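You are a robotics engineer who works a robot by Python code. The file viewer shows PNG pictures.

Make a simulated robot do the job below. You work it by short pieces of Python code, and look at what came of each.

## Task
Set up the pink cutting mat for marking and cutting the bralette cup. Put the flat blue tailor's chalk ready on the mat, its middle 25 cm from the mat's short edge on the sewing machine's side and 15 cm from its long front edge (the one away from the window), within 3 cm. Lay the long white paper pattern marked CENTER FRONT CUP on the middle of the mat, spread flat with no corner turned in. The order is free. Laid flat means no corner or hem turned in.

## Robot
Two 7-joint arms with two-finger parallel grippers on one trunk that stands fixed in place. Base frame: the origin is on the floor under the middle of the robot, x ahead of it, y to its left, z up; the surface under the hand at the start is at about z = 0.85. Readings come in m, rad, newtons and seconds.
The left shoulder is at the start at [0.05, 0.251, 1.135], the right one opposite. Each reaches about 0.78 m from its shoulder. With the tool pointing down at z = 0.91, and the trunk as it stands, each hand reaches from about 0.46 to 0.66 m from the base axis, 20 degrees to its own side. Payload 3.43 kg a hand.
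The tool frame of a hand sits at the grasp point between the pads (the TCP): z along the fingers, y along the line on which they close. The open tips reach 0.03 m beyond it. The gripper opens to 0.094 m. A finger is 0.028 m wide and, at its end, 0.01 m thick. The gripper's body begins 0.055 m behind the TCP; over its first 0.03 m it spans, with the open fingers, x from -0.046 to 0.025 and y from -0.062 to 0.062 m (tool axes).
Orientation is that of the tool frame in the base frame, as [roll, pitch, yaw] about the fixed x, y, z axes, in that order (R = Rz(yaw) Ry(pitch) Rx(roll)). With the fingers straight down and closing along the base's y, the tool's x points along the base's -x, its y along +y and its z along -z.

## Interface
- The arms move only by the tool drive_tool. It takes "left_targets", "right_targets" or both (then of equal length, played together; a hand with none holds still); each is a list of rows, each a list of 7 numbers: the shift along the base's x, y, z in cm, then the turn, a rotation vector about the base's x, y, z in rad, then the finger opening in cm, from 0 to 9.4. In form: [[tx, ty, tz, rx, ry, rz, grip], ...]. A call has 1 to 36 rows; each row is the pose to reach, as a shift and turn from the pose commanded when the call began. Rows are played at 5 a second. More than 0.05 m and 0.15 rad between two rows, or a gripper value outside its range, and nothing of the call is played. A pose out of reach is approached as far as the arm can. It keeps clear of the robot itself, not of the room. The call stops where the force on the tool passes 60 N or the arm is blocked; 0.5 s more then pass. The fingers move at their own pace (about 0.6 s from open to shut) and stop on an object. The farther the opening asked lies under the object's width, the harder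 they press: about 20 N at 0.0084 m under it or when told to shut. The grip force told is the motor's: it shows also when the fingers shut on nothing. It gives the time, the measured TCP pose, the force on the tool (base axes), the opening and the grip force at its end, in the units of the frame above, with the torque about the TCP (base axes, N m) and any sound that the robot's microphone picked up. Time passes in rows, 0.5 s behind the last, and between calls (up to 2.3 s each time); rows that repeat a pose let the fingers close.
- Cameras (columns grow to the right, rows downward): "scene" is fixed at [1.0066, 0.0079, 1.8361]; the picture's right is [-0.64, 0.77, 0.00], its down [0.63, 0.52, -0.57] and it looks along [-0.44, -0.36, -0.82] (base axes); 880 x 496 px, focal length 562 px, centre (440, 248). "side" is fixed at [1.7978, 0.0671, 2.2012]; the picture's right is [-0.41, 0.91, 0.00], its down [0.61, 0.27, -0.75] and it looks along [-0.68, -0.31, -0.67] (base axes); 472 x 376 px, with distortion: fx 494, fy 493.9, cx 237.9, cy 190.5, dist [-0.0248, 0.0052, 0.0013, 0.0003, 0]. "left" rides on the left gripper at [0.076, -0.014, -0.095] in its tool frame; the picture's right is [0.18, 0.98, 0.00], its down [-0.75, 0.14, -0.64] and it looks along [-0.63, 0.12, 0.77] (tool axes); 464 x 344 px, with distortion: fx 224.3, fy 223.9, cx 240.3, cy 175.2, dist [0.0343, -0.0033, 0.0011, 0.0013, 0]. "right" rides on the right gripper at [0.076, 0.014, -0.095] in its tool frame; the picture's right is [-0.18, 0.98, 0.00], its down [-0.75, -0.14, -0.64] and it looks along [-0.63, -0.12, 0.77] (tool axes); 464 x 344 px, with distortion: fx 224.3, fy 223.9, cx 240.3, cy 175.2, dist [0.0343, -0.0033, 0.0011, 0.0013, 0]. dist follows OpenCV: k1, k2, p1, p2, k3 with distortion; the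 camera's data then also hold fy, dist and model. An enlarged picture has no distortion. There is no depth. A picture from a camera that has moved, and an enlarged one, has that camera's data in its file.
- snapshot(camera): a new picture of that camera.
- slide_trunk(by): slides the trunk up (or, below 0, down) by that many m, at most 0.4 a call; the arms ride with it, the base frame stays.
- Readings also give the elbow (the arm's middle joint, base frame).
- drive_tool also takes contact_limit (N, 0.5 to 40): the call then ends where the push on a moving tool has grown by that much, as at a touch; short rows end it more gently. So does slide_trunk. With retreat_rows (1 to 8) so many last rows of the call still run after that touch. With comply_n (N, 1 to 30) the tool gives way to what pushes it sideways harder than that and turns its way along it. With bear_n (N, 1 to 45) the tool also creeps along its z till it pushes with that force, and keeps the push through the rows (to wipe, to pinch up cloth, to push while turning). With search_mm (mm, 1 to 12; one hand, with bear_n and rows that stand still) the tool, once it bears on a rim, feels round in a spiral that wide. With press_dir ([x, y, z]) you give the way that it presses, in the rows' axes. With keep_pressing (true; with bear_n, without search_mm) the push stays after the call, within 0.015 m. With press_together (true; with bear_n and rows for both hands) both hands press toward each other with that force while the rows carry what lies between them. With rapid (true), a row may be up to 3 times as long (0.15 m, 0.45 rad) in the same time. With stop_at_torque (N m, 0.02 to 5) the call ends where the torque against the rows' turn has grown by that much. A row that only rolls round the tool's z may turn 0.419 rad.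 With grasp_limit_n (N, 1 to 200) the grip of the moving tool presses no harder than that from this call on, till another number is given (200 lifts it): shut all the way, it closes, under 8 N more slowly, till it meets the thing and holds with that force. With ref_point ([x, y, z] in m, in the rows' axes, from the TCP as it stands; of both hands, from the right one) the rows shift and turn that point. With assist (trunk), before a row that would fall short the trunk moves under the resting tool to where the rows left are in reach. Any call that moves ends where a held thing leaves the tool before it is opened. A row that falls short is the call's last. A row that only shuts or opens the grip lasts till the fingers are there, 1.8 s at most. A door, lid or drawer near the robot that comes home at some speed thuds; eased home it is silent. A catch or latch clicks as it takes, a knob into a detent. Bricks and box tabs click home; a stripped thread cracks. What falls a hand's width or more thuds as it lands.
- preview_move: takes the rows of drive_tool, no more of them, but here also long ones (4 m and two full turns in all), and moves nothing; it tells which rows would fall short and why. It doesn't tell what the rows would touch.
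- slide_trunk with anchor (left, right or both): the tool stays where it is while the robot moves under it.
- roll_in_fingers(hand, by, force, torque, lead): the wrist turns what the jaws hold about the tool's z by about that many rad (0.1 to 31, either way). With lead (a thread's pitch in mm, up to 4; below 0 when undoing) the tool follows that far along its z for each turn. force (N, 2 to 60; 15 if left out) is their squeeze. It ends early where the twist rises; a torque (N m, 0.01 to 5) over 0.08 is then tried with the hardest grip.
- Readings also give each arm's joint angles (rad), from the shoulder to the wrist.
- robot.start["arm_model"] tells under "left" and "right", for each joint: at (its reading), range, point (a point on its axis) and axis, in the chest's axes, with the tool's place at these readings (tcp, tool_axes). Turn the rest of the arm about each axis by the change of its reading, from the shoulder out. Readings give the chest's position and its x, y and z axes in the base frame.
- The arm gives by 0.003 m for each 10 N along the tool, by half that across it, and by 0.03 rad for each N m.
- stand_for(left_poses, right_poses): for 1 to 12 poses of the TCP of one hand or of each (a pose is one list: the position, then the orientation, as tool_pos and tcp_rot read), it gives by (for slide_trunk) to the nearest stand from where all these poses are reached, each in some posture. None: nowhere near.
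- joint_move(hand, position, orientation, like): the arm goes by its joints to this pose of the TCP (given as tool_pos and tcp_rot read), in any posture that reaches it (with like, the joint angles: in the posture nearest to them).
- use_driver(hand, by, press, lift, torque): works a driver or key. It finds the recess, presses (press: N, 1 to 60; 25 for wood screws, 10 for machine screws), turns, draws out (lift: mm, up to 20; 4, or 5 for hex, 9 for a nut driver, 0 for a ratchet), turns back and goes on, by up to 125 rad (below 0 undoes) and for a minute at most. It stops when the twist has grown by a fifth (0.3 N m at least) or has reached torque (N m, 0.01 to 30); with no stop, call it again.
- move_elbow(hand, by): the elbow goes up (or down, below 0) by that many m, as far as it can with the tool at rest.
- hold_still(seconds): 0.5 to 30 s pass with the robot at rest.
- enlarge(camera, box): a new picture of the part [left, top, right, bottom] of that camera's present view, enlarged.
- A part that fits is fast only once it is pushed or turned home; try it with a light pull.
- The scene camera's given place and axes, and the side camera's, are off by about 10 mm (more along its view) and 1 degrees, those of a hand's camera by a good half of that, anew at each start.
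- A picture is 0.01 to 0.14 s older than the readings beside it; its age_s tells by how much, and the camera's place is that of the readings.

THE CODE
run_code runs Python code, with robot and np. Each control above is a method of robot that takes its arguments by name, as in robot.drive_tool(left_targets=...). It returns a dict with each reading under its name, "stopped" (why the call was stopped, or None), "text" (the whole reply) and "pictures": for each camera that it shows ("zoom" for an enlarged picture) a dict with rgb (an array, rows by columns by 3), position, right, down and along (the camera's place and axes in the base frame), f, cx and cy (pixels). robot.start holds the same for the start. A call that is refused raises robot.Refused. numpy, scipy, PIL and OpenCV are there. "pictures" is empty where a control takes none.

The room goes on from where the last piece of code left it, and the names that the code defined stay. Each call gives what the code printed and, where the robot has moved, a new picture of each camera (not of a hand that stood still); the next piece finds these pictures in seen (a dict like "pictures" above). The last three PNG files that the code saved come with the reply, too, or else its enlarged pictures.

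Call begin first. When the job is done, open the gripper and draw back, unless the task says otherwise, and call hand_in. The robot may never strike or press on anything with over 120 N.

Request:
begin()

```text
The code runs in /workdir/runs/start0.
clock: 0.0
left_tool_pos: [0.3977, -0.0655, 1.1124]
left_tcp_rot: [-3.142, 0.001, -3.141]
left_ft_force: [0.3, 0.3, -0.9]
left_wrist_torque: [-0.02, 0.01, -0.01]
left_opening: 0.0941
left_gripper_force: 0.0
left_joint angles: [1.897, -0.089, -1.405, 1.239, -1.3, 1.798, -1.752]
left_elbow: [0.3267, 0.208, 1.2329]
right_tool_pos: [0.1593, -0.5834, 1.1034]
right_tcp_rot: [3.141, -0.001, 3.139]
right_ft_force: [0.7, -0.9, 0.0]
right_wrist_torque: [0.01, -0.02, 0.0]
right_opening: 0.0942
right_gripper_force: 0.1
right_joint angles: [2.133, 0.187, 1.316, 1.854, 1.004, 1.538, 1.042]
right_elbow: [0.2919, -0.3265, 1.2933]
trunk travel left (down, up): [-0.35, 0.082]
chest position: [0.0006, -0.0001, 1.135]
chest axes: [[1.0, 0.0002, 0.0], [-0.0002, 1.0, 0.0], [0.0, 0.0, 1.0]]
at 0 s; pictures: scene, right, left, side
```

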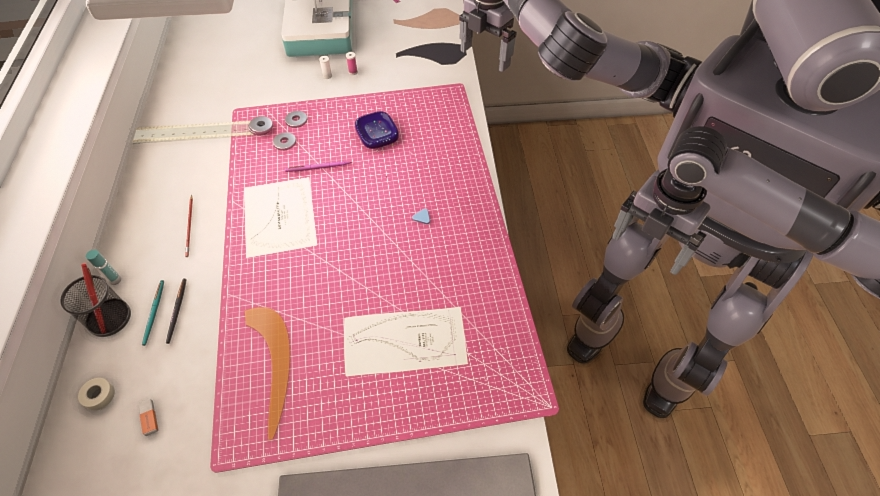

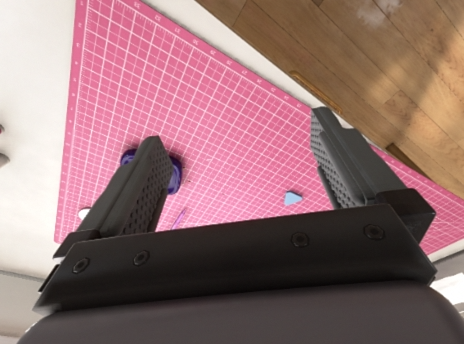

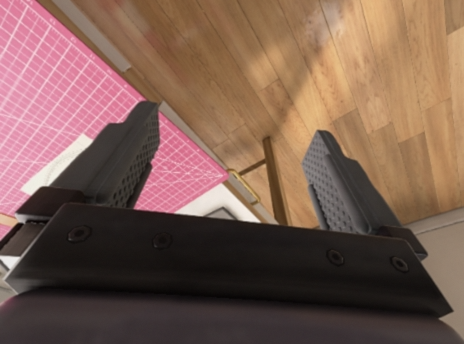

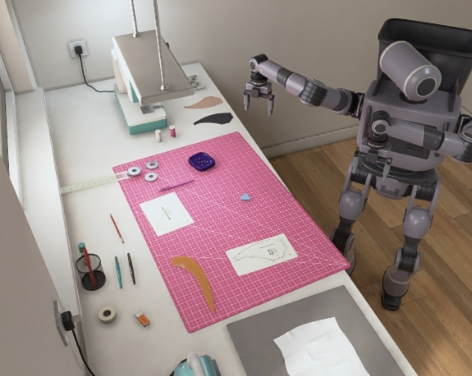

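```python
import numpy as np, cv2
from PIL import Image
print(robot.start.keys())
for k,v in robot.start['pictures'].items():
    print(k,{a:(b if a!='rgb' else b.shape) for a,b in v.items()})
z1=robot.enlarge(camera='scene',box=[330,290,490,390])
z2=robot.enlarge(camera='scene',box=[220,165,350,265])
z3=robot.enlarge(camera='scene',box=[380,185,470,245])
print(z1['text'])
print(robot.start['arm_model'])
```

```text
dict_keys(['stopped', 'text', 'clock', 'left_tool_pos', 'left_tcp_rot', 'left_ft_force', 'left_wrist_torque', 'left_opening', 'left_gripper_force', 'left_joint angles', 'left_elbow', 'right_tool_pos', 'right_tcp_rot', 'right_ft_force', 'right_wrist_torque', 'right_opening', 'right_gripper_force', 'right_joint angles', 'right_elbow', 'trunk travel left (down, up)', 'chest position', 'chest axes', 'pictures', 'arm_model'])
scene {'position': array([1.0066, 0.0079, 1.8361]), 'right': array([-0.6362,  0.7715,  0.    ]), 'down': array([ 0.633 ,  0.5219, -0.5718]), 'along': array([-0.4412, -0.3638, -0.8204]), 'f': 561.8, 'cx': 440.0, 'cy': 248.0, 'age_s': 0.127, 'rgb': (496, 880, 3)}
right {'position': array([ 0.0849, -0.5678,  1.1988]), 'right': array([ 1.869e-01,  9.824e-01, -3.000e-04]), 'down': array([ 0.7547, -0.1433,  0.6402]), 'along': array([ 0.6289, -0.1199, -0.7682]), 'f': 224.3, 'cx': 240.3, 'cy': 175.2, 'fy': 223.9, 'dist': array([ 0.0343, -0.0033,  0.0011,  0.0013,  0.    ]), 'model': 'radial', 'age_s': 0.134, 'rgb': (344, 464, 3)}
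left {'position': array([ 0.3216, -0.0803,  1.2069]), 'right': array([-1.861e-01,  9.825e-01, -4.000e-04]), 'down': array([0.7536, 0.143 , 0.6415]), 'along': array([ 0.6304,  0.1191, -0.7671]), 'f': 224.3, 'cx': 240.3, 'cy': 175.2, 'fy': 223.9, 'dist': array([ 0.0343, -0.0033,  0.0011,  0.0013,  0.    ]), 'model': 'radial', 'age_s': 0.132, 'rgb': (344, 464, 3)}
side {'position': array([1.7978, 0.0671, 2.2012]), 'right': array([-0.4108,  0.9117,  0.    ]), 'down': array([ 0.6079,  0.2739, -0.7453]), 'along': array([-0.6795, -0.3062, -0.6667]), 'f': 494.0, 'cx': 237.9, 'cy': 190.5, 'fy': 493.9, 'dist': array([-0.0248,  0.0052,  0.0013,  0.0003,  0.    ]), 'model': 'radial', 'age_s': 0.133, 'rgb': (376, 472, 3)}
4.96 times; it has an f, cx and cy of its own
{'left': {'at': [1.8963, -0.08936, -1.40534, 1.23936, -1.30097, 1.79682, -1.75301], 'range': [[-1.15192, 2.96706], [-0.40143, 2.56563], [-2.56563, 2.56563], [0.03491, 2.51327], [-2.86234, 2.86234], [-2.00713, 2.00713], [-3.00197, 3.00197]], 'point': [[0.05, 0.1867, 0.0], [0.05, 0.2511, 0.0], [0.1343, 0.2432, 0.0284], [0.3281, 0.2049, 0.0973], [0.3633, 0.1214, 0.1232], [0.3983, -0.0663, 0.1672], [0.3983, -0.0663, 0.1122]], 'axis': [[0.0, -1.0, 0.0], [-0.3198, 0.0, 0.9475], [-0.9437, 0.0892, -0.3185], [0.3015, -0.164, -0.9393], [-0.1785, 0.958, -0.2246], [0.9831, 0.1831, -0.0002], [0.0001, 0.0005, 1.0]], 'slides': [False, False, False, False, False, False, False], 'tcp': [0.3982, -0.0663, -0.0228], 'tool_axes': [[-1.0, -0.002, 0.0001], [-0.002, 1.0, -0.0005], [-0.0001, -0.0005, -1.0]]}, 'right': {'at': [2.13297, 0.18658, 1.31633, 1.85302, 1.00322, 1.53729, 1.04249], 'range': [[-1.15192, 2.96706], [-0.40143, 2.56563], [-2.56563, 2.56563], [0.03491, 2.51327], [-2.86234, 2.86234], [-2.00713, 2.00713], [-3.00197, 3.00197]], 'point':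 [[0.05, -0.1867, 0.0], [0.05, -0.2511, 0.0], [0.1242, -0.2677, 0.0468], [0.2917, -0.3253, 0.1582], [0.2594, -0.4136, 0.1659], [0.1603, -0.5824, 0.1594], [0.1602, -0.5823, 0.1044]], 'axis': [[0.0, -1.0, 0.0], [0.533, 0.0, -0.8461], [0.8315, -0.1854, 0.5237], [0.4763, -0.2474, -0.8438], [-0.5063, -0.8617, -0.0331], [0.8622, -0.5066, -0.002], [-0.0019, 0.0007, -1.0]], 'slides': [False, False, False, False, False, False, False], 'tcp': [0.1599, -0.5822, -0.0306], 'tool_axes': [[-1.0, 0.0029, 0.0019], [0.0029, 1.0, 0.0007], [-0.0019, 0.0007, -1.0]]}}
at 0 s; pictures: 002_zoom.png, 003_zoom.png, 004_zoom.png
```

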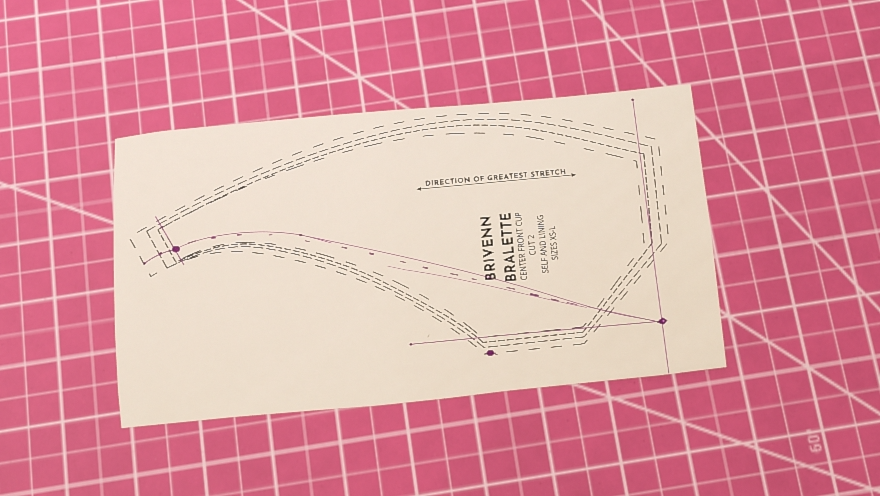

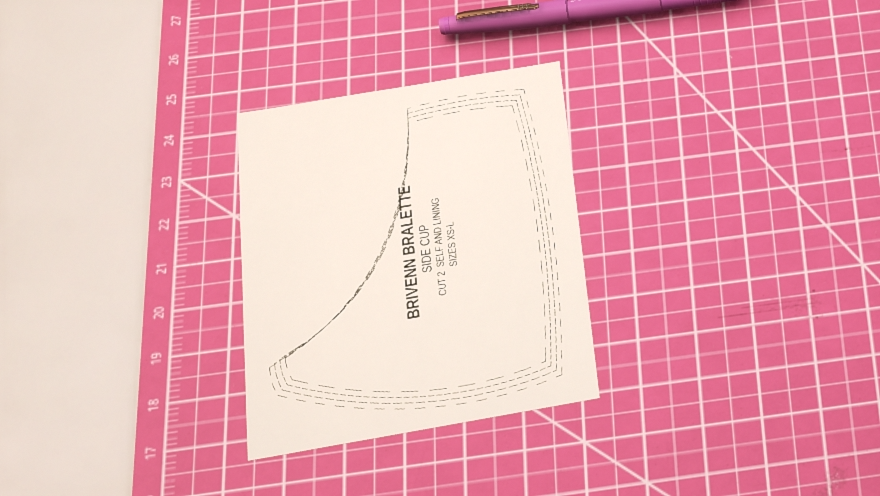

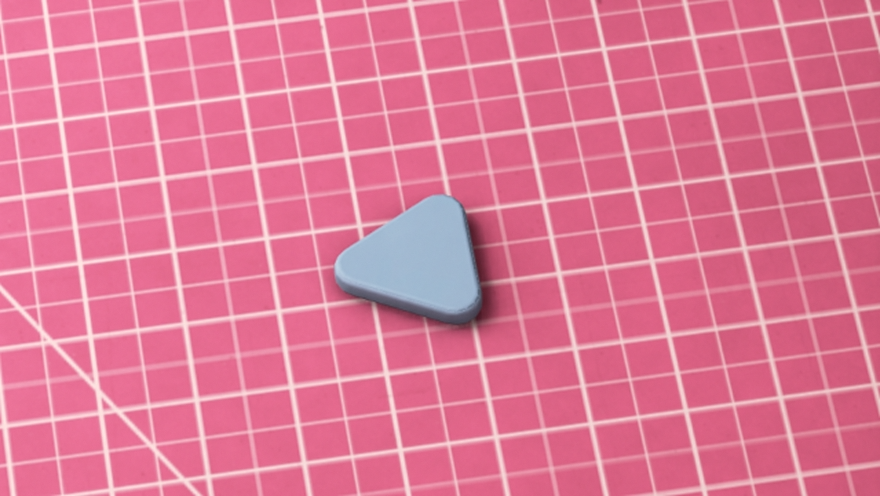

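```python
def ray(c,u,v):
    if 'dist' in c and c.get('dist') is not None:
        K=np.array([[c['f'],0,c['cx']],[0,c.get('fy',c['f']),c['cy']],[0,0,1]])
        p=cv2.undistortPoints(np.array([[[u,v]]],float),K,np.array(c['dist']))[0,0]
    else: p=[(u-c['cx'])/c['f'],(v-c['cy'])/c['f']]
    d=np.array(c['along'])+p[0]*np.array(c['right'])+p[1]*np.array(c['down'])
    return np.array(c['position']),d
def bp(c,u,v,z=0.85):
    o,d=ray(c,u,v); return o+d*(z-o[2])/d[2]
def proj(c,P):
    q=np.array(P)-c['position']; p=np.array([q@c['right'],q@c['down'],q@c['along']])
    if 'dist' in c and c.get('dist') is not None:
        K=np.array([[c['f'],0,c['cx']],[0,c.get('fy',c['f']),c['cy']],[0,0,1]])
        return cv2.projectPoints(p[None],np.zeros(3),np.zeros(3),K,np.array(c['dist']))[0][0,0]
    return np.array([c['cx']+c['f']*p[0]/p[2],c['cy']+c['f']*p[1]/p[2]])
np.set_printoptions(precision=4,suppress=True)
S=robot.start['pictures']['scene']; D=robot.start['pictures']['side']
cs=[(233,108),(463,83),(560,414),(211,473)]
for p in cs: print(bp(S,*p))
for p in [(112,167),(238,131),(351,267),(188,333)]: print('side',bp(D,*p))
Z=z1['pictures']['zoom']
for p in [(115,139),(691,84),(726,367),(122,428)]: print('paper',bp(Z,*p))
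Z=z3['pictures']['zoom']
for p in [(335,268),(448,194),(478,315),(420,258)]: print('chalk',bp(Z,*p,0.858))
a=robot.enlarge(camera='scene',box=[200,60,340,150])
b=robot.enlarge(camera='scene',box=[400,60,540,150])
c=robot.enlarge(camera='scene',box=[470,360,610,450])
```

```text
[ 0.4763 -1.124   0.85  ]
[ 0.0195 -0.7259  0.85  ]
[ 0.6178 -0.0368  0.85  ]
[ 1.0739 -0.433   0.85  ]
side [ 0.5054 -1.115   0.85  ]
side [ 0.0342 -0.7271  0.85  ]
side [ 0.6241 -0.0275  0.85  ]
side [ 1.0895 -0.4221  0.85  ]
paper [ 0.7256 -0.4676  0.85  ]
paper [ 0.5607 -0.3066  0.85  ]
paper [ 0.6474 -0.2212  0.85  ]
paper [ 0.8095 -0.3798  0.85  ]
chalk [ 0.456  -0.5253  0.858 ]
chalk [ 0.4175 -0.5184  0.858 ]
chalk [ 0.4438 -0.4857  0.858 ]
chalk [ 0.439 -0.51   0.858]
at 0 s; pictures: 005_zoom.png, 006_zoom.png, 007_zoom.png
```

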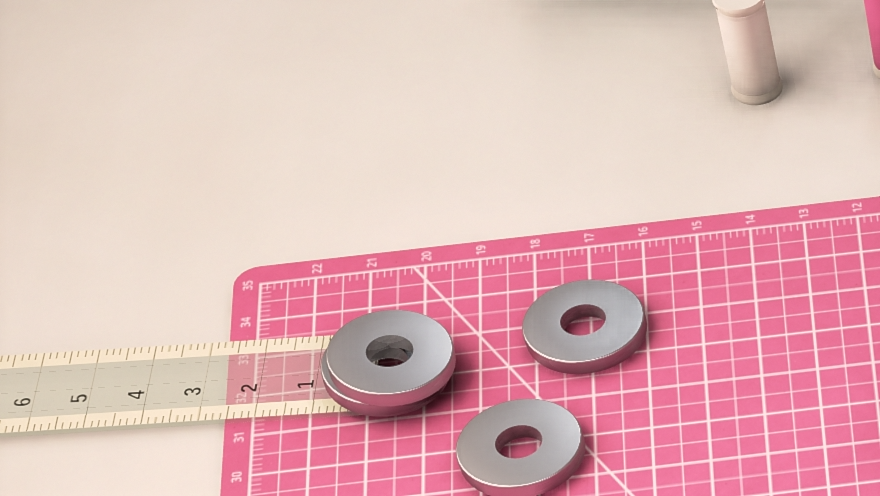

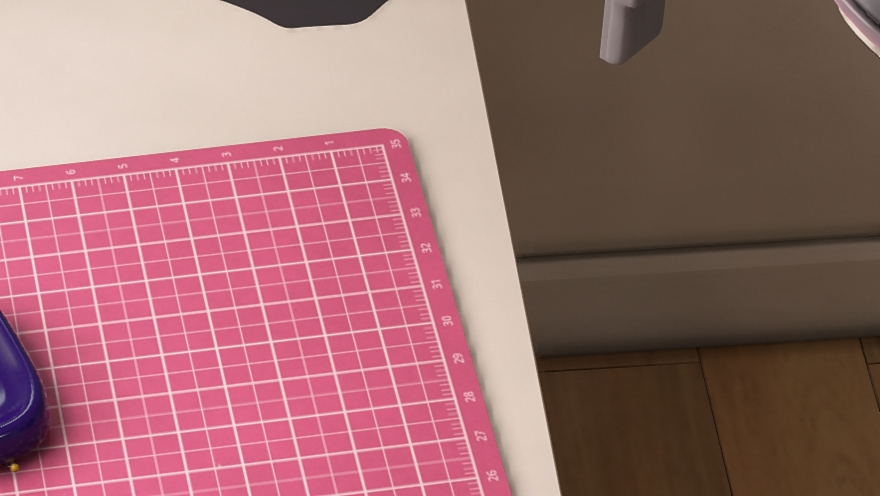

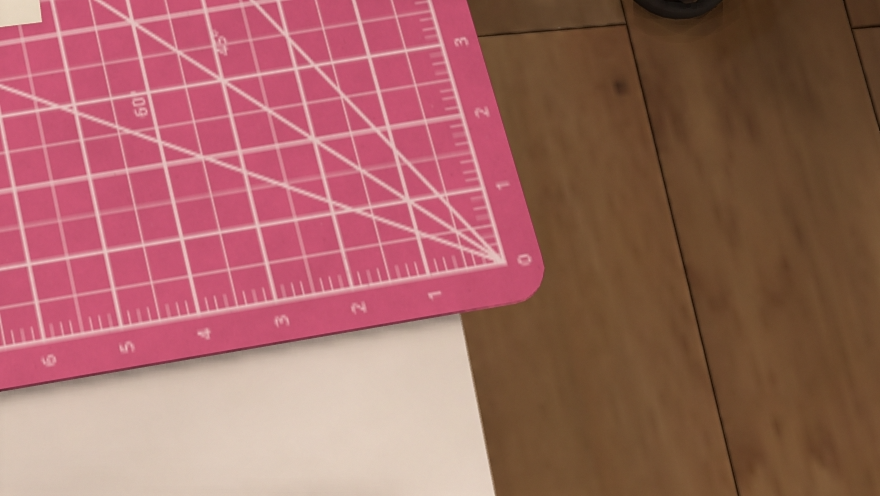

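```python
from scipy.spatial.transform import Rotation as Rot
A=np.array([0.0195,-0.7259]);U=np.array([0.6557,0.755]);V=np.array([0.755,-0.6557])
def uv(p): q=np.array(p[:2])-A; return np.array([q@U,q@V])
def xy(u,v): return A+u*U+v*V
last=robot.start
def Rdown(yaw_deg,tilt_deg=0):
    # yaw about base z from the standard down pose; tilt>0 leans fingers forward (away from robot)
    return Rot.from_euler('z',yaw_deg,degrees=True)*Rot.from_euler('y',-tilt_deg,degrees=True)*Rot.from_euler('xyz',[np.pi,0,np.pi])
def cur(h='right'):
    return np.array(last[h+'_tool_pos']),Rot.from_euler('xyz',last[h+'_tcp_rot'])
def rows_to(p,R,g,h='right',step=0.03,rstep=0.1,hold=0):
    p0,R0=cur(h)
    d=np.array(p)-p0; rv=(R*R0.inv()).as_rotvec() if R is not None else np.zeros(3)
    n=int(max(1,np.ceil(np.linalg.norm(d)/step),np.ceil(np.linalg.norm(rv)/rstep)))
    rows=[list(d*100*(i+1)/n)+list(rv*(i+1)/n)+[g] for i in range(n)]
    return rows+[rows[-1]]*hold
def rep(r,h='right'):
    print('stopped',r['stopped'],'| pos',np.array(r[h+'_tool_pos']),'rot',r[h+'_tcp_rot'],'F',r[h+'_ft_force'],'T',r[h+'_wrist_torque'],'open',r[h+'_opening'],'gf',r[h+'_gripper_force'],'elbow',r[h+'_elbow'])
def drive(rows,h='right',**k):
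    global last
    r=robot.drive_tool(**{h+'_targets':[[float(x) for x in a] for a in rows]},**k); last=r; rep(r,h); return r
def goto(p,R,g,h='right',step=0.03,rstep=0.1,hold=0,**k):
    return drive(rows_to(p,R,g,h,step,rstep,hold),h,**k)
print('cushion',uv(bp(S,377,130,0.865)),[uv(bp(S,*p,0.86)) for p in [(360,135),(398,140),(368,149)]])
print('pen',uv(bp(S,286,170)),uv(bp(S,352,164)))
print('side cup',[uv(bp(S,*p)) for p in [(244,187),(310,177),(317,245),(247,257)]])
print('target chalk',xy(.25,.15),'mid',xy(.457,.305))
r=robot.preview_move(right_targets=rows_to([0.439,-0.51,0.97],Rdown(-11),9.4)); print(r['text'])
for P in [[0.439,-0.51,0.88],[0.2965,-0.6357,0.88],[0.604,-0.264,0.88],[0.686,-0.344,0.88],[0.547,-0.58,0.88]]:
    print(P,robot.stand_for(right_poses=[P+list(Rdown(-41).as_euler('xyz'))])['text'])
```

```text
cushion [0.1579 0.2468] [array([0.1631, 0.2898]), array([0.1958, 0.1996]), array([0.2142, 0.2748])]
pen [0.241  0.4729] [0.2475 0.3173]
side cup [array([0.2786, 0.5694]), array([0.2727, 0.4177]), array([0.472 , 0.4096]), array([0.4788, 0.557 ])]
target chalk [ 0.2967 -0.6355] mid [ 0.5494 -0.5809]
every row is in reach
[0.439, -0.51, 0.88] by: 0.0
[0.2965, -0.6357, 0.88] by: 0.0
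[0.604, -0.264, 0.88] by: -0.1
[0.686, -0.344, 0.88] by: None
[0.547, -0.58, 0.88] by: None
at 0 s; pictures: scene, side
```

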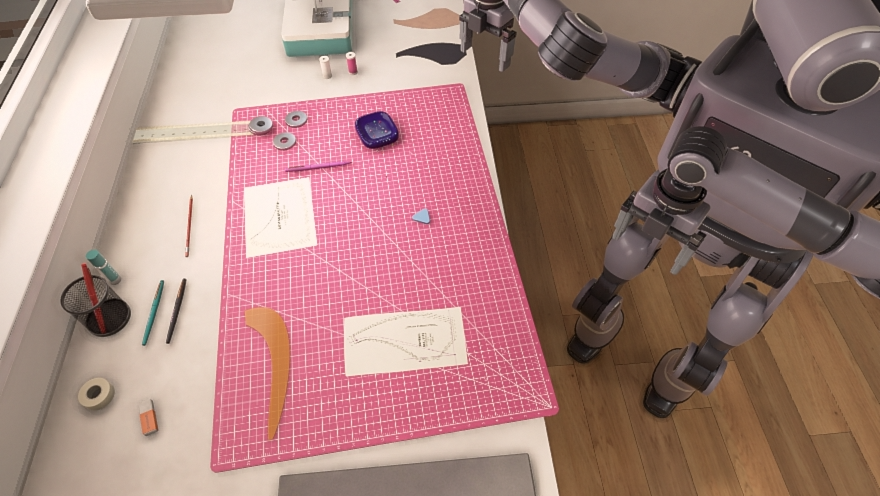

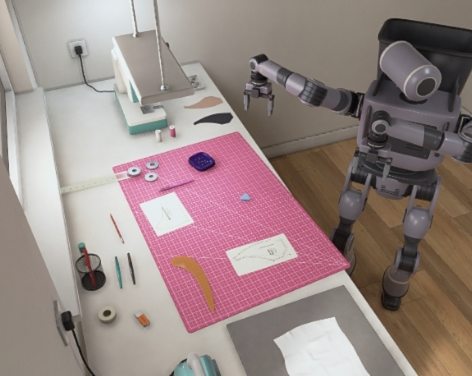

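```python
rows=rows_to([0.36,0.18,1.13],None,9.4,'left')
print(robot.preview_move(left_targets=rows)['text'])
drive(rows,'left')
r=goto([0.439,-0.51,0.97],Rdown(-11),9.4)
```

```text
every row is in reach
stopped None | pos [0.3617 0.1805 1.1276] rot [-3.14, 0.001, -3.141] F [0.1, -0.6, -0.6] T [0.01, 0.01, 0.02] open 0.0941 gf 0.0 elbow [0.2557, 0.4362, 1.24]
stopped None | pos [ 0.4384 -0.5089  0.9713] rot [-3.139, -0.006, 2.951] F [0.2, 0.2, -0.2] T [-0.04, -0.04, -0.01] open 0.0942 gf 0.0 elbow [0.3434, -0.2392, 1.179]
at 5 s; pictures: scene, right, left, side
```

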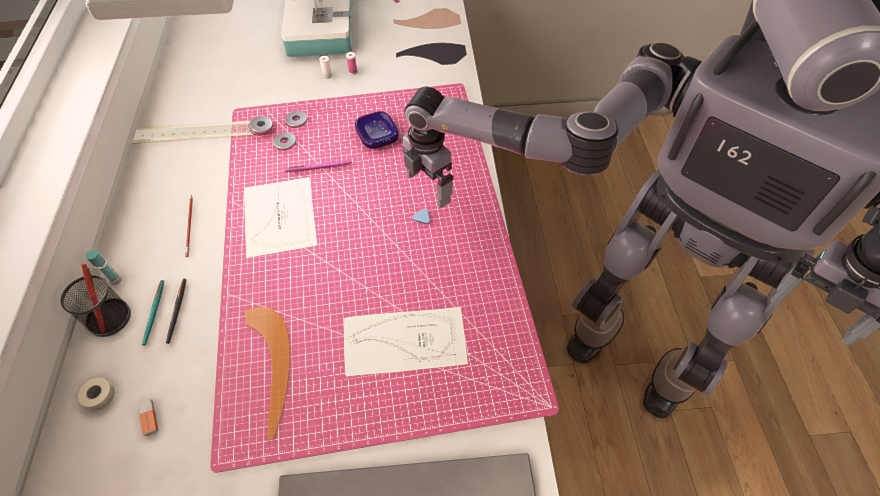

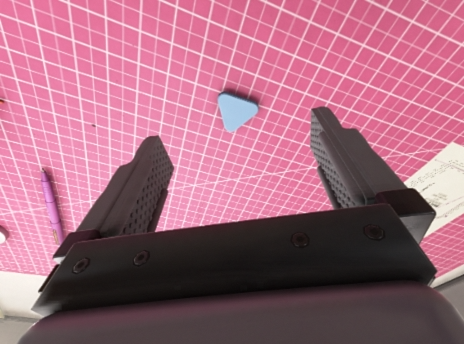

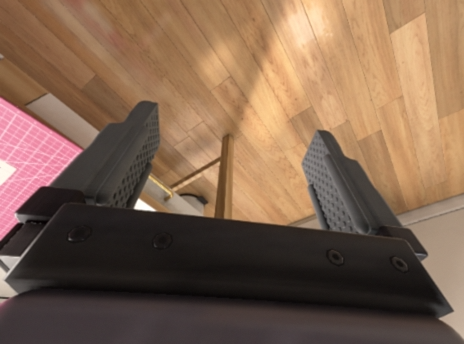

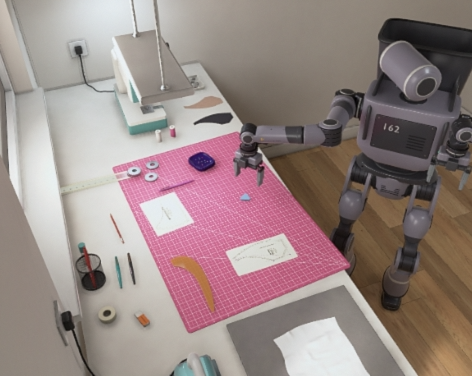

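```python
z=robot.enlarge(camera='right',box=[190,75,290,150]); Z=z['pictures']['zoom']
def chalk_outline(Z,zz):
    im=Z['rgb'].astype(int)
    m=((im[...,2]>im[...,0]+15)&(im[...,2]>130)).astype(np.uint8)
    m=cv2.morphologyEx(m,cv2.MORPH_OPEN,np.ones((3,3)))
    cn=max(cv2.findContours(m,cv2.RETR_EXTERNAL,cv2.CHAIN_APPROX_NONE)[0],key=cv2.contourArea)[:,0]
    P=np.array([bp(Z,u,v,zz)[:2] for u,v in cn]).astype(np.float32)
    M=cv2.moments(P*1000); c=np.array([M['m10'],M['m01']])/M['m00']/1000
    return c,P
c,P=chalk_outline(Z,0.858)
print(c)
ang=np.arange(0,360,2); sup=np.array([((P-c)@[np.cos(a),np.sin(a)]).max() for a in np.radians(ang)])
for i in range(len(ang)):
    if sup[i]==min(sup[np.arange(i-10,i+11)%len(ang)]): print('flat',ang[i],sup[i],sup[(i+90)%180])
print(chalk_outline(z3['pictures']['zoom'],0.858)[0])
z=robot.enlarge(camera='scene',box=[380,130,480,240])
```

```text
[ 0.4519 -0.5186]
flat 20 0.014541678822902455 0.022284484197796998
flat 140 0.014470064813186323 0.022140224647074776
flat 260 0.014657076882634837 0.02235279050980461
[ 0.4398 -0.5106]
at 5 s; pictures: 019_zoom.png, 020_zoom.png
```

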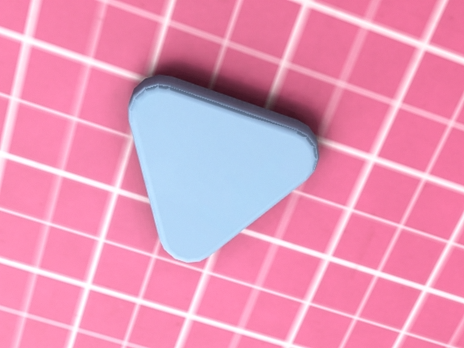

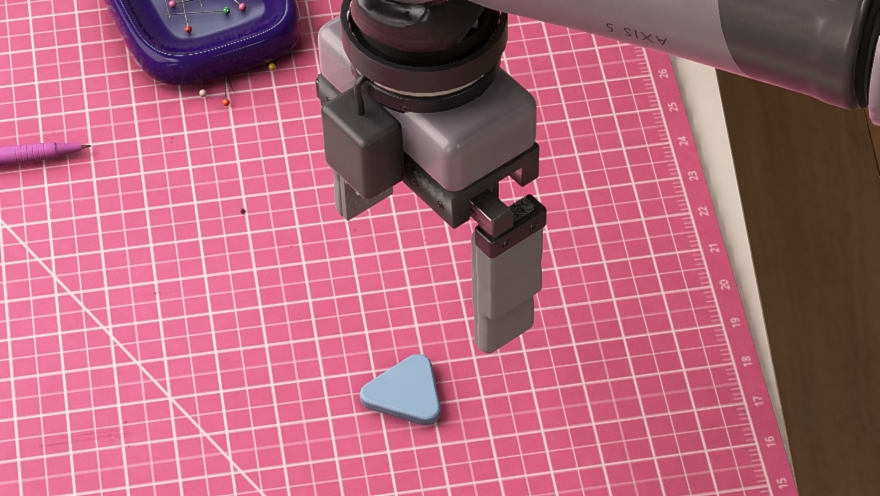

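```python
obs=[(Z,np.array(last['right_tool_pos']))]
r=goto([0.451,-0.514,0.915],Rdown(-10),7.0,step=0.02,hold=1)
z=robot.enlarge(camera='right',box=[140,70,340,220]); Z=z['pictures']['zoom']
for zz in (0.854,0.858,0.862): print(zz,chalk_outline(Z,zz)[0],chalk_outline(obs[0][0],zz)[0])
obs.append((Z,np.array(last['right_tool_pos'])))
p,R=cur()
for s in(-1,1):
    for x in (-0.014,0.014): print(s,x,proj(Z,p+R.apply([x,s*0.035,0.03])))
z=robot.enlarge(camera='scene',box=[370,150,470,250])
```

```text
stopped None | pos [ 0.4507 -0.512   0.9147] rot [-3.14, 0.006, 2.961] F [-0.6, 0.2, -0.4] T [-0.01, -0.01, 0.01] open 0.0701 gf 0.1 elbow [0.3487, -0.2471, 1.1485]
0.854 [ 0.454  -0.5206] [ 0.4535 -0.5193]
0.858 [ 0.4521 -0.5196] [ 0.4519 -0.5186]
0.862 [ 0.4502 -0.5187] [ 0.4503 -0.5178]
-1 -0.014 [127.9603 219.5164]
-1 0.014 [ 95.3307 137.5021]
1 -0.014 [363.1729 183.5129]
1 0.014 [360.0897  91.433 ]
at 6 s; pictures: scene, right, side, 022_zoom.png, 023_zoom.png
```

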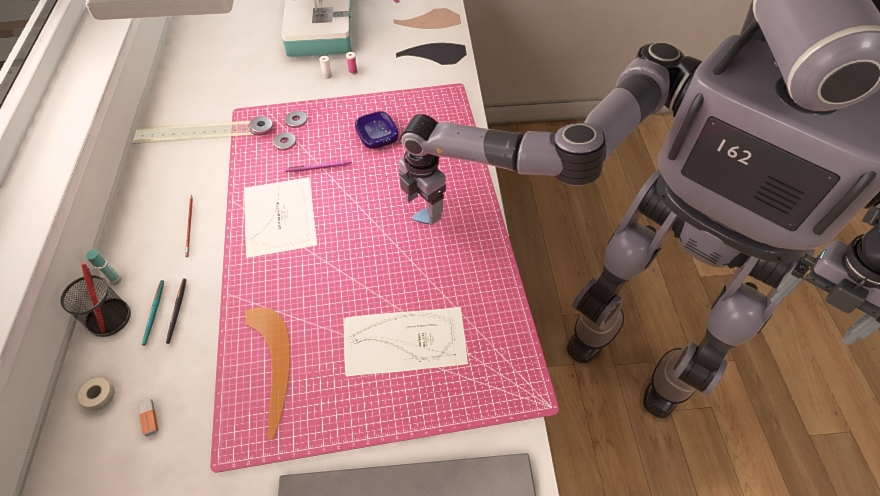

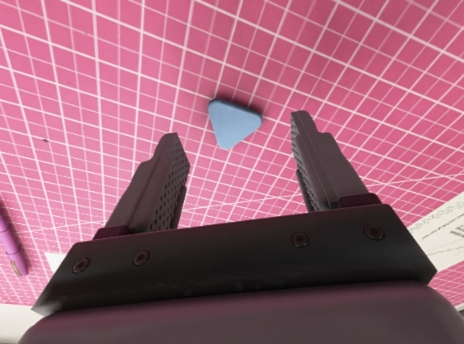

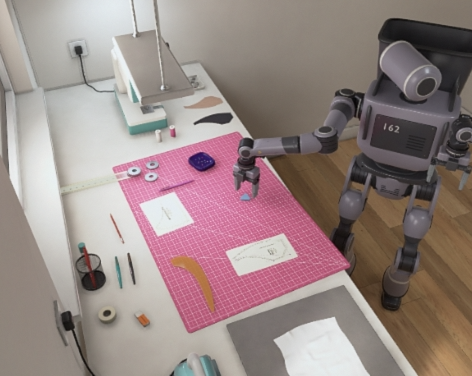

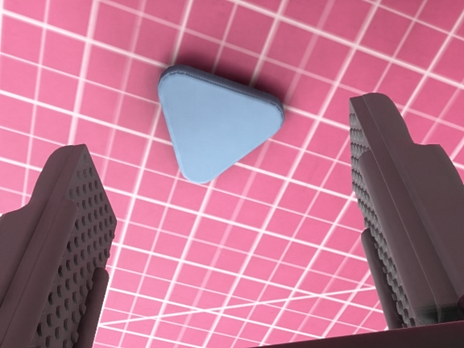

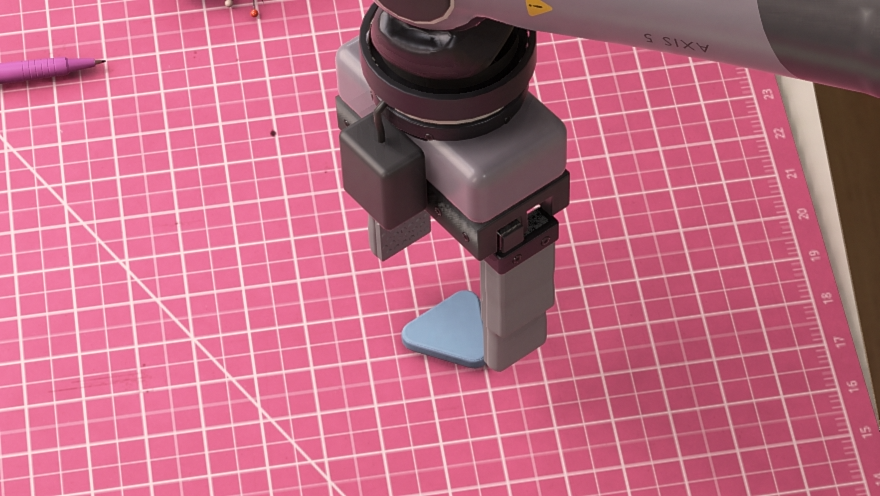

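```python
r=goto([0.4505,-0.513,0.89],Rdown(-10),7.0,step=0.015,hold=1)
r=goto([0.4505,-0.513,0.868],Rdown(-10),7.0,step=0.002,contact_limit=3)
print(r['text'])
z=robot.enlarge(camera='right',box=[140,70,340,220])
```

```text
stopped None | pos [ 0.4507 -0.5145  0.8889] rot [3.137, 0.0, 2.969] F [-0.2, 1.0, 0.3] T [0.03, 0.02, -0.03] open 0.0701 gf 0.0 elbow [0.3506, -0.2512, 1.1342]
stopped stopped in row 6 (right hand): the force on the tool changed by as much as was asked; the commanded pose now lies on the row's line, as far along as the tool got | pos [ 0.4511 -0.5156  0.884 ] rot [3.137, 0.0, 2.969] F [0.6, 0.0, 0.8] T [-0.01, -0.02, -0.03] open 0.0701 gf 0.0 elbow [0.3489, -0.251, 1.1308]
clock: 8.6
left_tool_pos: [0.3616, 0.1803, 1.1277]
left_tcp_rot: [-3.142, 0.001, -3.141]
left_ft_force: [0.1, -0.8, -0.6]
left_wrist_torque: [-0.02, 0.02, -0.02]
left_opening: 0.0941
left_gripper_force: 0.0
left_joint angles: [2.032, 0.742, -1.487, 1.923, -1.105, 1.812, -1.887]
left_elbow: [0.2605, 0.4399, 1.2395]
right_tool_pos: [0.4511, -0.5156, 0.884]
right_tcp_rot: [3.137, 0.0, 2.969]
right_ft_force: [0.6, 0.0, 0.8]
right_wrist_torque: [-0.01, -0.02, -0.03]
right_opening: 0.0701
right_gripper_force: 0.0
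right_joint angles: [1.569, -0.065, 1.78, 1.337, 1.524, 1.37, 2.046]
right_elbow: [0.3489, -0.251, 1.1308]
right joints allow a turn about the tool's z of: [0.873, -5.061]
trunk travel left (down, up): [-0.351, 0.081]
chest position: [0.0005, -0.0, 1.1354]
chest axes: [[1.0, 0.0, 0.0001], [0.0, 1.0, -0.0001], [-0.0001, 0.0001, 1.0]]
stopped in row 6 (right hand): the force on the tool changed by as much as was asked; the commanded pose now lies on the row's line, as far along as the tool got
at 9 s; pictures: scene, right, side, 027_zoom.png
```

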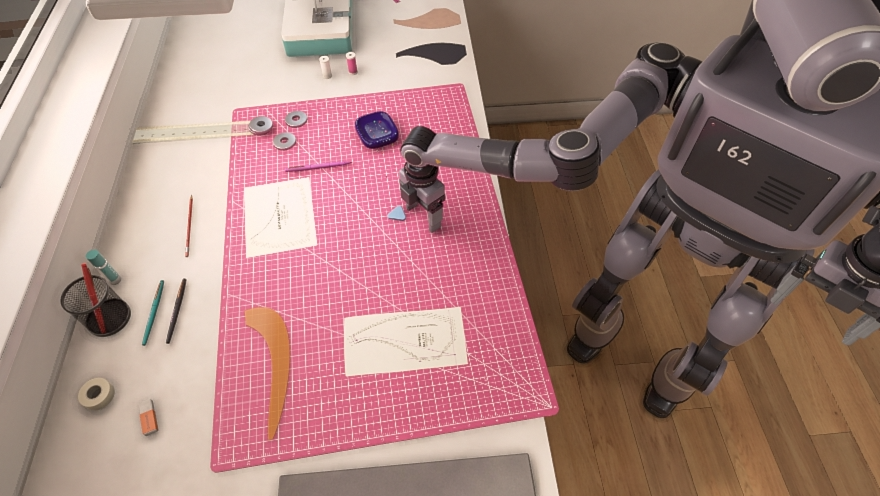

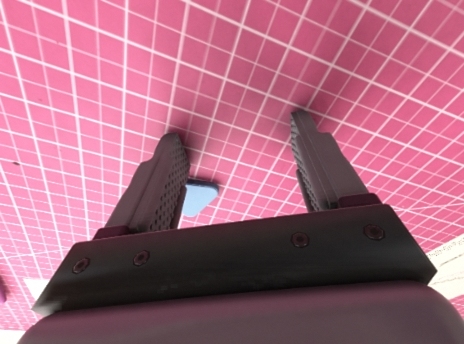

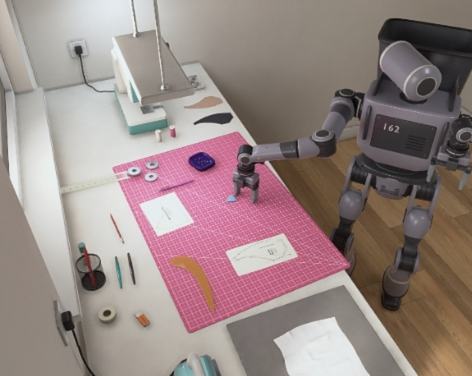

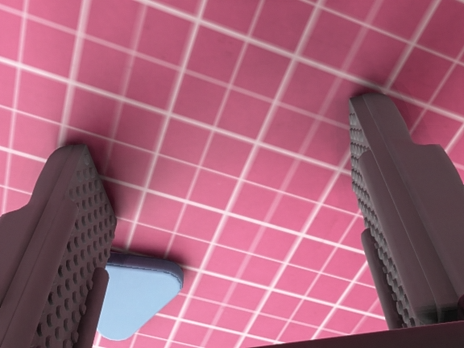

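```python
z=robot.enlarge(camera='scene',box=[360,160,460,250])
r=goto([0.451,-0.515,0.94],Rdown(-10),7.0,step=0.015,hold=1)
z=robot.enlarge(camera='right',box=[120,70,320,220]); Z=z['pictures']['zoom']
def flats(c,P):
    ang=np.arange(0,360,2); sup=np.array([((P-c)@[np.cos(a),np.sin(a)]).max() for a in np.radians(ang)])
    for i in range(len(ang)):
        if sup[i]==min(sup[np.arange(i-10,i+11)%len(ang)]): print('flat',ang[i],sup[i],sup[(i+90)%180])
c,P=chalk_outline(Z,0.860); print(c); flats(c,P)
```

```text
stopped None | pos [ 0.4501 -0.5141  0.9395] rot [-3.137, -0.006, 2.971] F [-1.0, 0.4, -0.8] T [0.01, 0.01, 0.01] open 0.0701 gf 0.0 elbow [0.3473, -0.2439, 1.1595]
[ 0.4827 -0.5653]
flat 28 0.013048954313568138 0.02291270975488911
flat 150 0.014768882097255324 0.02194103752376613
flat 260 0.013997109382877225 0.02126138904395692
at 10 s; pictures: scene, right, side, 029_zoom.png, 031_zoom.png
```

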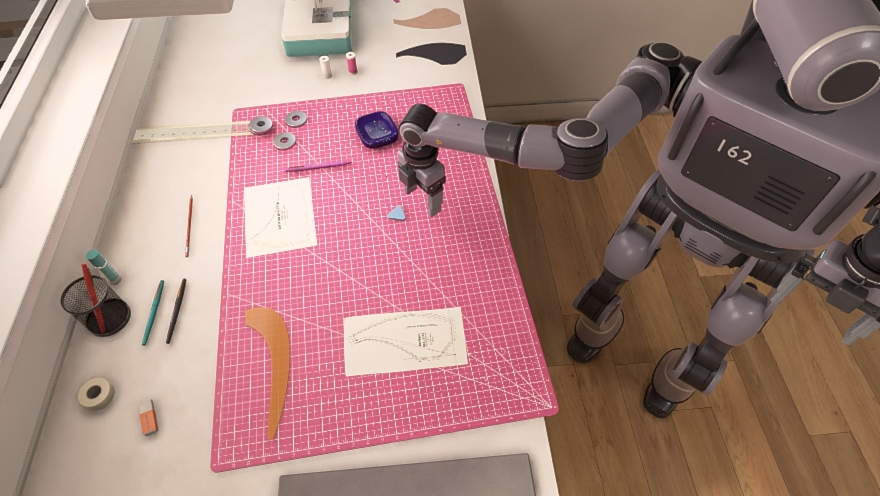

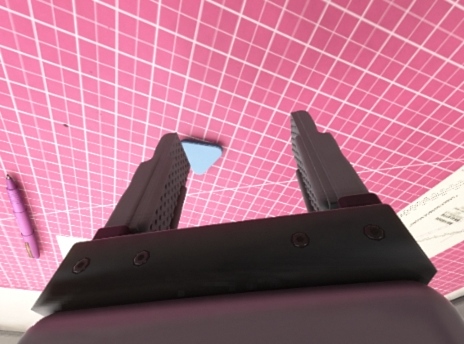

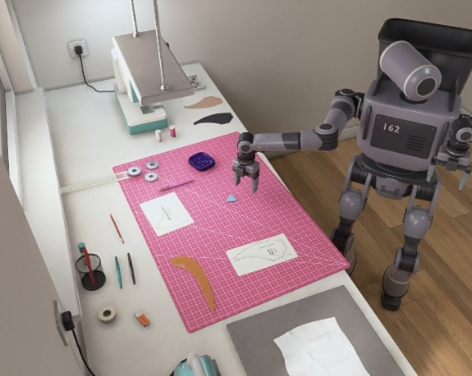

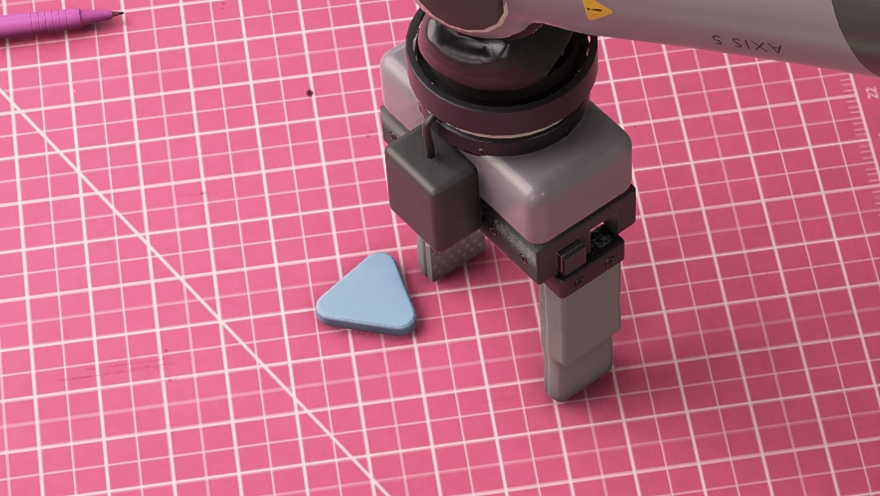

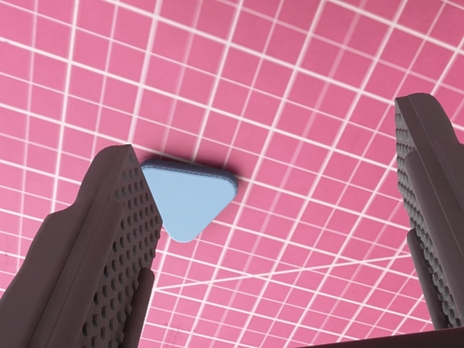

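```python
r=robot.slide_trunk(by=-0.1,anchor='right'); last=r; rep(r); print(r['chest position'])
print(robot.preview_move(right_targets=rows_to([0.482,-0.561,0.884],Rdown(0),7))['text'])
r=goto([0.482,-0.561,0.915],Rdown(0),7.0,step=0.02,hold=1)
z=robot.enlarge(camera='right',box=[140,70,340,220]); Z=z['pictures']['zoom']
c,P=chalk_outline(Z,0.861); print(c); flats(c,P)
```

```text
stopped None | pos [ 0.4502 -0.5143  0.9395] rot [-3.137, -0.006, 2.971] F [-0.3, 0.2, 0.5] T [0.01, 0.02, 0.01] open 0.0701 gf 0.1 elbow [0.3383, -0.2479, 1.1101]
[-0.0003, -0.0003, 1.0365]
every row is in reach
stopped None | pos [ 0.4837 -0.5604  0.9146] rot [-3.141, 0.009, 3.137] F [-0.1, -0.2, -0.8] T [0.01, 0.01, 0.01] open 0.0701 gf 0.0 elbow [0.3361, -0.3102, 1.0936]
[ 0.4809 -0.5651]
flat 30 0.014096151487582347 0.02200111863339959
flat 150 0.014032629370124764 0.02134036250985959
flat 268 0.014035577586629195 0.021727399732845026
at 13 s; pictures: scene, right, left, side, 036_zoom.png
```

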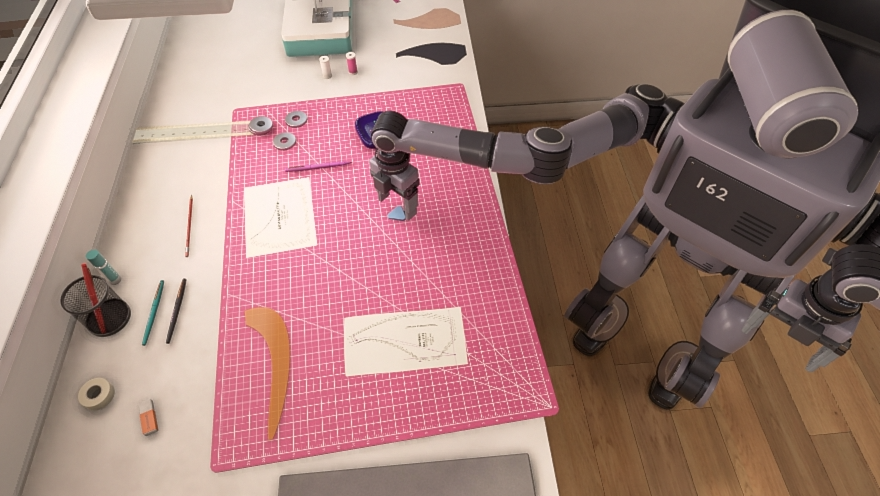

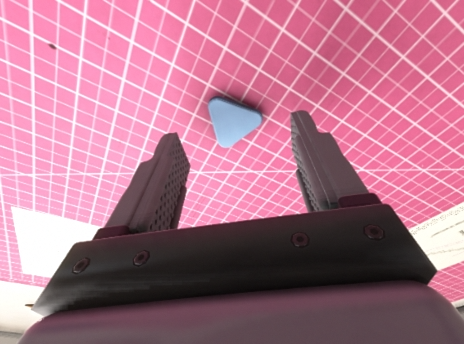

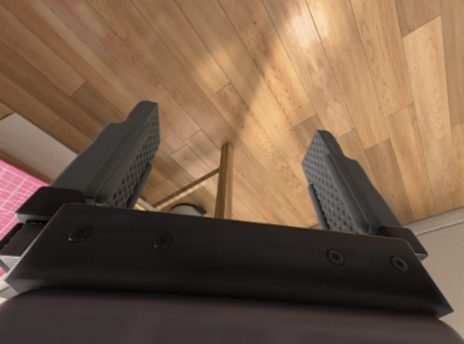

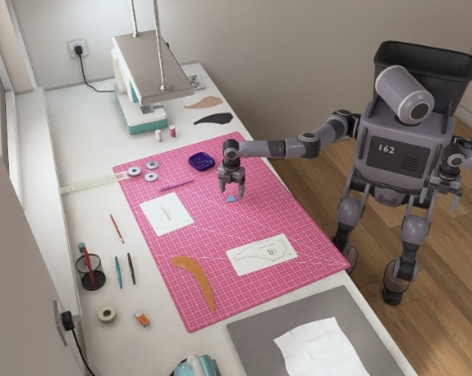

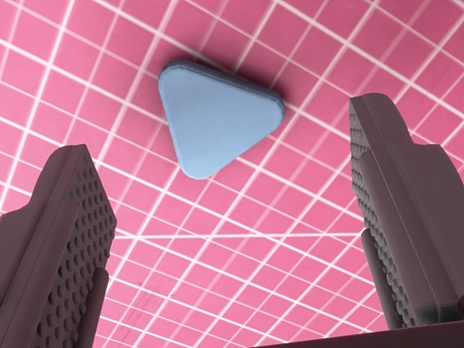

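```python
r=goto([0.480,-0.559,0.893],Rdown(-1),7.0,step=0.012,hold=1)
r=goto([0.480,-0.559,0.8855],Rdown(-1),7.0,step=0.002,hold=1,contact_limit=3)
z=robot.enlarge(camera='right',box=[140,70,340,220]); Z=z['pictures']['zoom']
c,P=chalk_outline(Z,0.861); print(c); flats(c,P)
```

```text
stopped None | pos [ 0.479  -0.559   0.8943] rot [3.138, -0.003, 3.125] F [0.8, 0.9, -0.1] T [0.0, -0.02, -0.01] open 0.0701 gf 0.1 elbow [0.336, -0.3102, 1.0786]
stopped None | pos [ 0.4802 -0.5605  0.8841] rot [3.138, -0.003, 3.125] F [-0.6, 0.5, 0.9] T [-0.03, 0.0, 0.02] open 0.0701 gf 0.1 elbow [0.3387, -0.3083, 1.0781]
[ 0.4792 -0.5651]
flat 30 0.013682431358439783 0.02128828302848622
flat 148 0.013533190095795362 0.020697477941136484
flat 268 0.01353529561102665 0.021128980296140066
at 16 s; pictures: scene, right, side, 040_zoom.png
```

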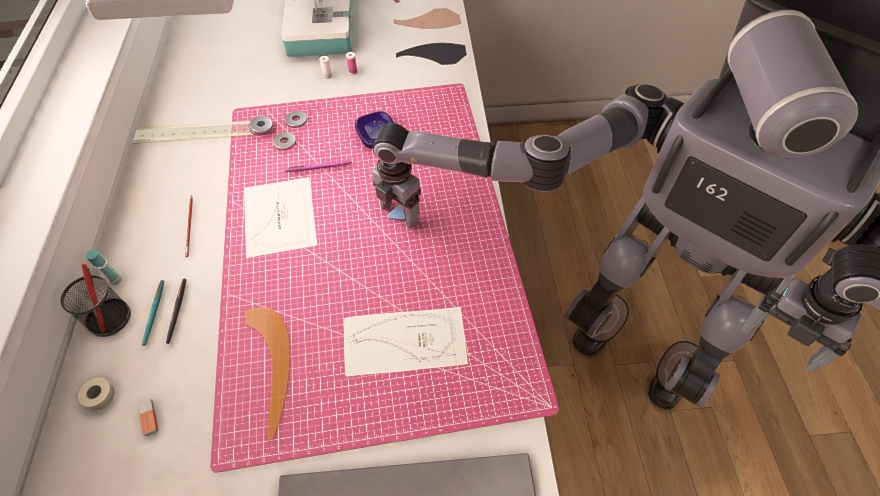

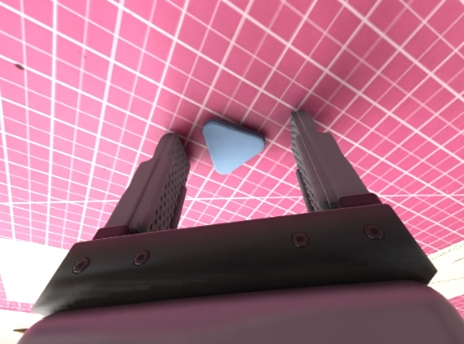

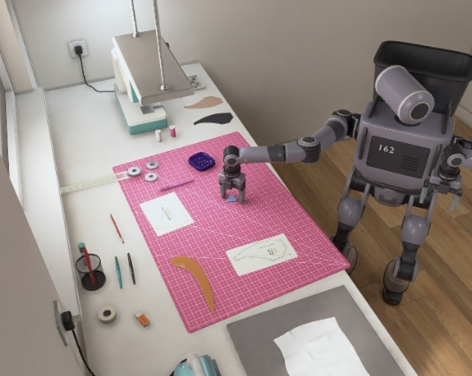

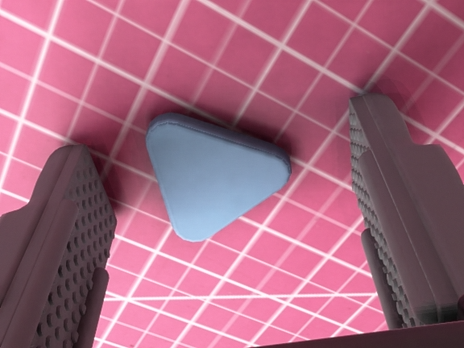

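```python
r=drive([[0,0,0.06,0,0,0,5.0]]*2)
r=drive([[0,0,0,0,0,0,0]]*6,grasp_limit_n=7)
z=robot.enlarge(camera='right',box=[140,70,340,220])
if 0.028<r['right_opening']<0.04:
    r=drive([[0,0,0.5*(i+1),0,0,0,0] for i in range(6)])
    z=robot.enlarge(camera='right',box=[140,70,340,220])
```

```text
stopped None | pos [ 0.4813 -0.5607  0.8851] rot [-3.139, -0.002, 3.127] F [0.1, 0.7, -0.2] T [0.0, 0.0, 0.0] open 0.0503 gf 0.1 elbow [0.3388, -0.3064, 1.077]
stopped None | pos [ 0.4813 -0.5607  0.8851] rot [-3.139, -0.002, 3.127] F [-0.6, -0.4, 0.1] T [0.03, -0.02, -0.04] open 0.0375 gf 5.7 elbow [0.3388, -0.3064, 1.077]
stopped None | pos [ 0.4803 -0.5607  0.9135] rot [-3.139, -0.002, 3.127] F [0.4, -0.5, -0.1] T [0.0, -0.03, 0.01] open 0.0375 gf 5.0 elbow [0.3343, -0.307, 1.0888]
at 21 s; pictures: scene, right, side, 044_zoom.png, 046_zoom.png
```

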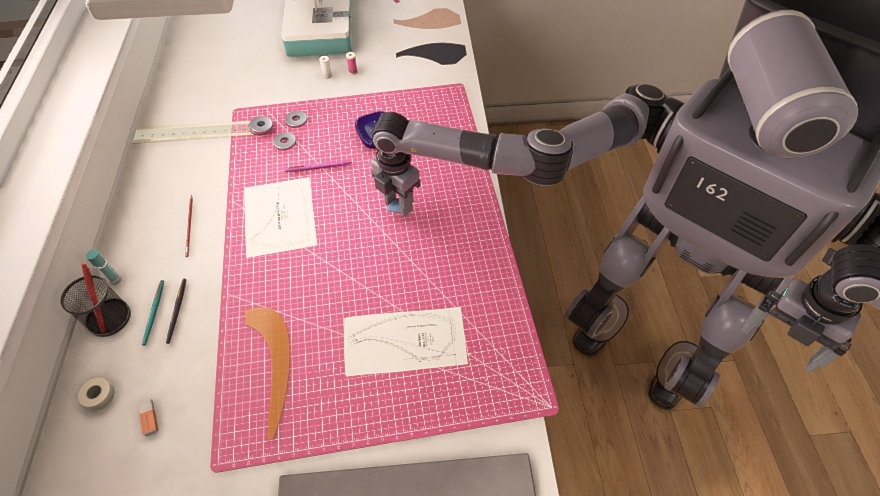

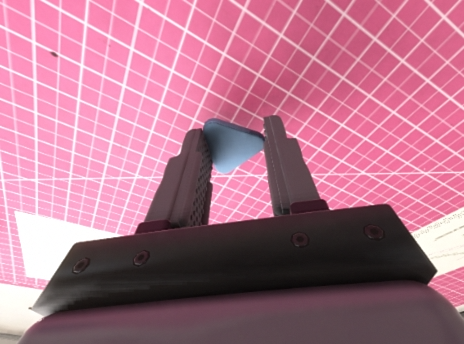

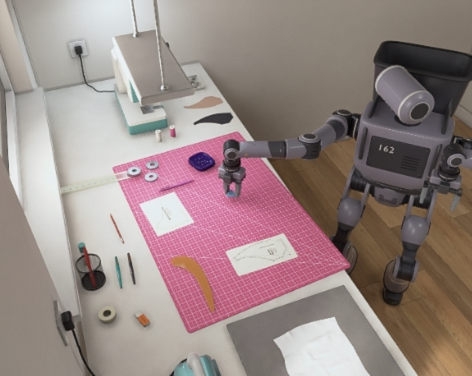

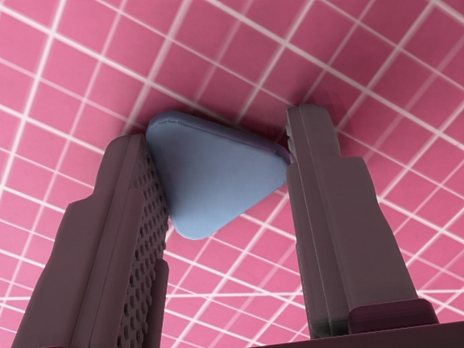

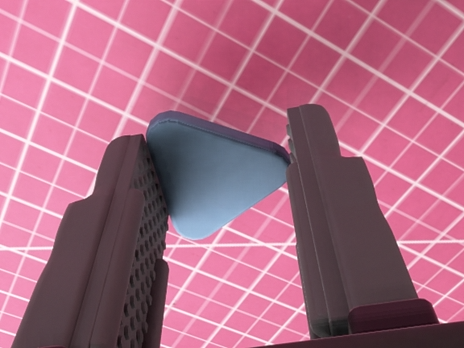

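```python
ZA=a['pictures']['zoom'];ZB=b['pictures']['zoom']
zc=robot.enlarge(camera='scene',box=[470,360,610,450]);ZC=zc['pictures']['zoom']
zd=robot.enlarge(camera='scene',box=[170,410,310,490]);ZD=zd['pictures']['zoom']
r=goto([0.309,-0.639,0.92],Rdown(-41),0,step=0.015,rstep=0.06,hold=1)
z=robot.enlarge(camera='scene',box=[360,90,500,200])
```

```text
stopped None | pos [ 0.3094 -0.6368  0.9216] rot [3.141, 0.001, 2.428] F [-0.7, -0.7, 0.1] T [0.0, 0.0, 0.0] open 0.0375 gf 5.7 elbow [0.3243, -0.348, 1.1036]
at 24 s; pictures: scene, right, side, 048_zoom.png, 049_zoom.png, 051_zoom.png
```

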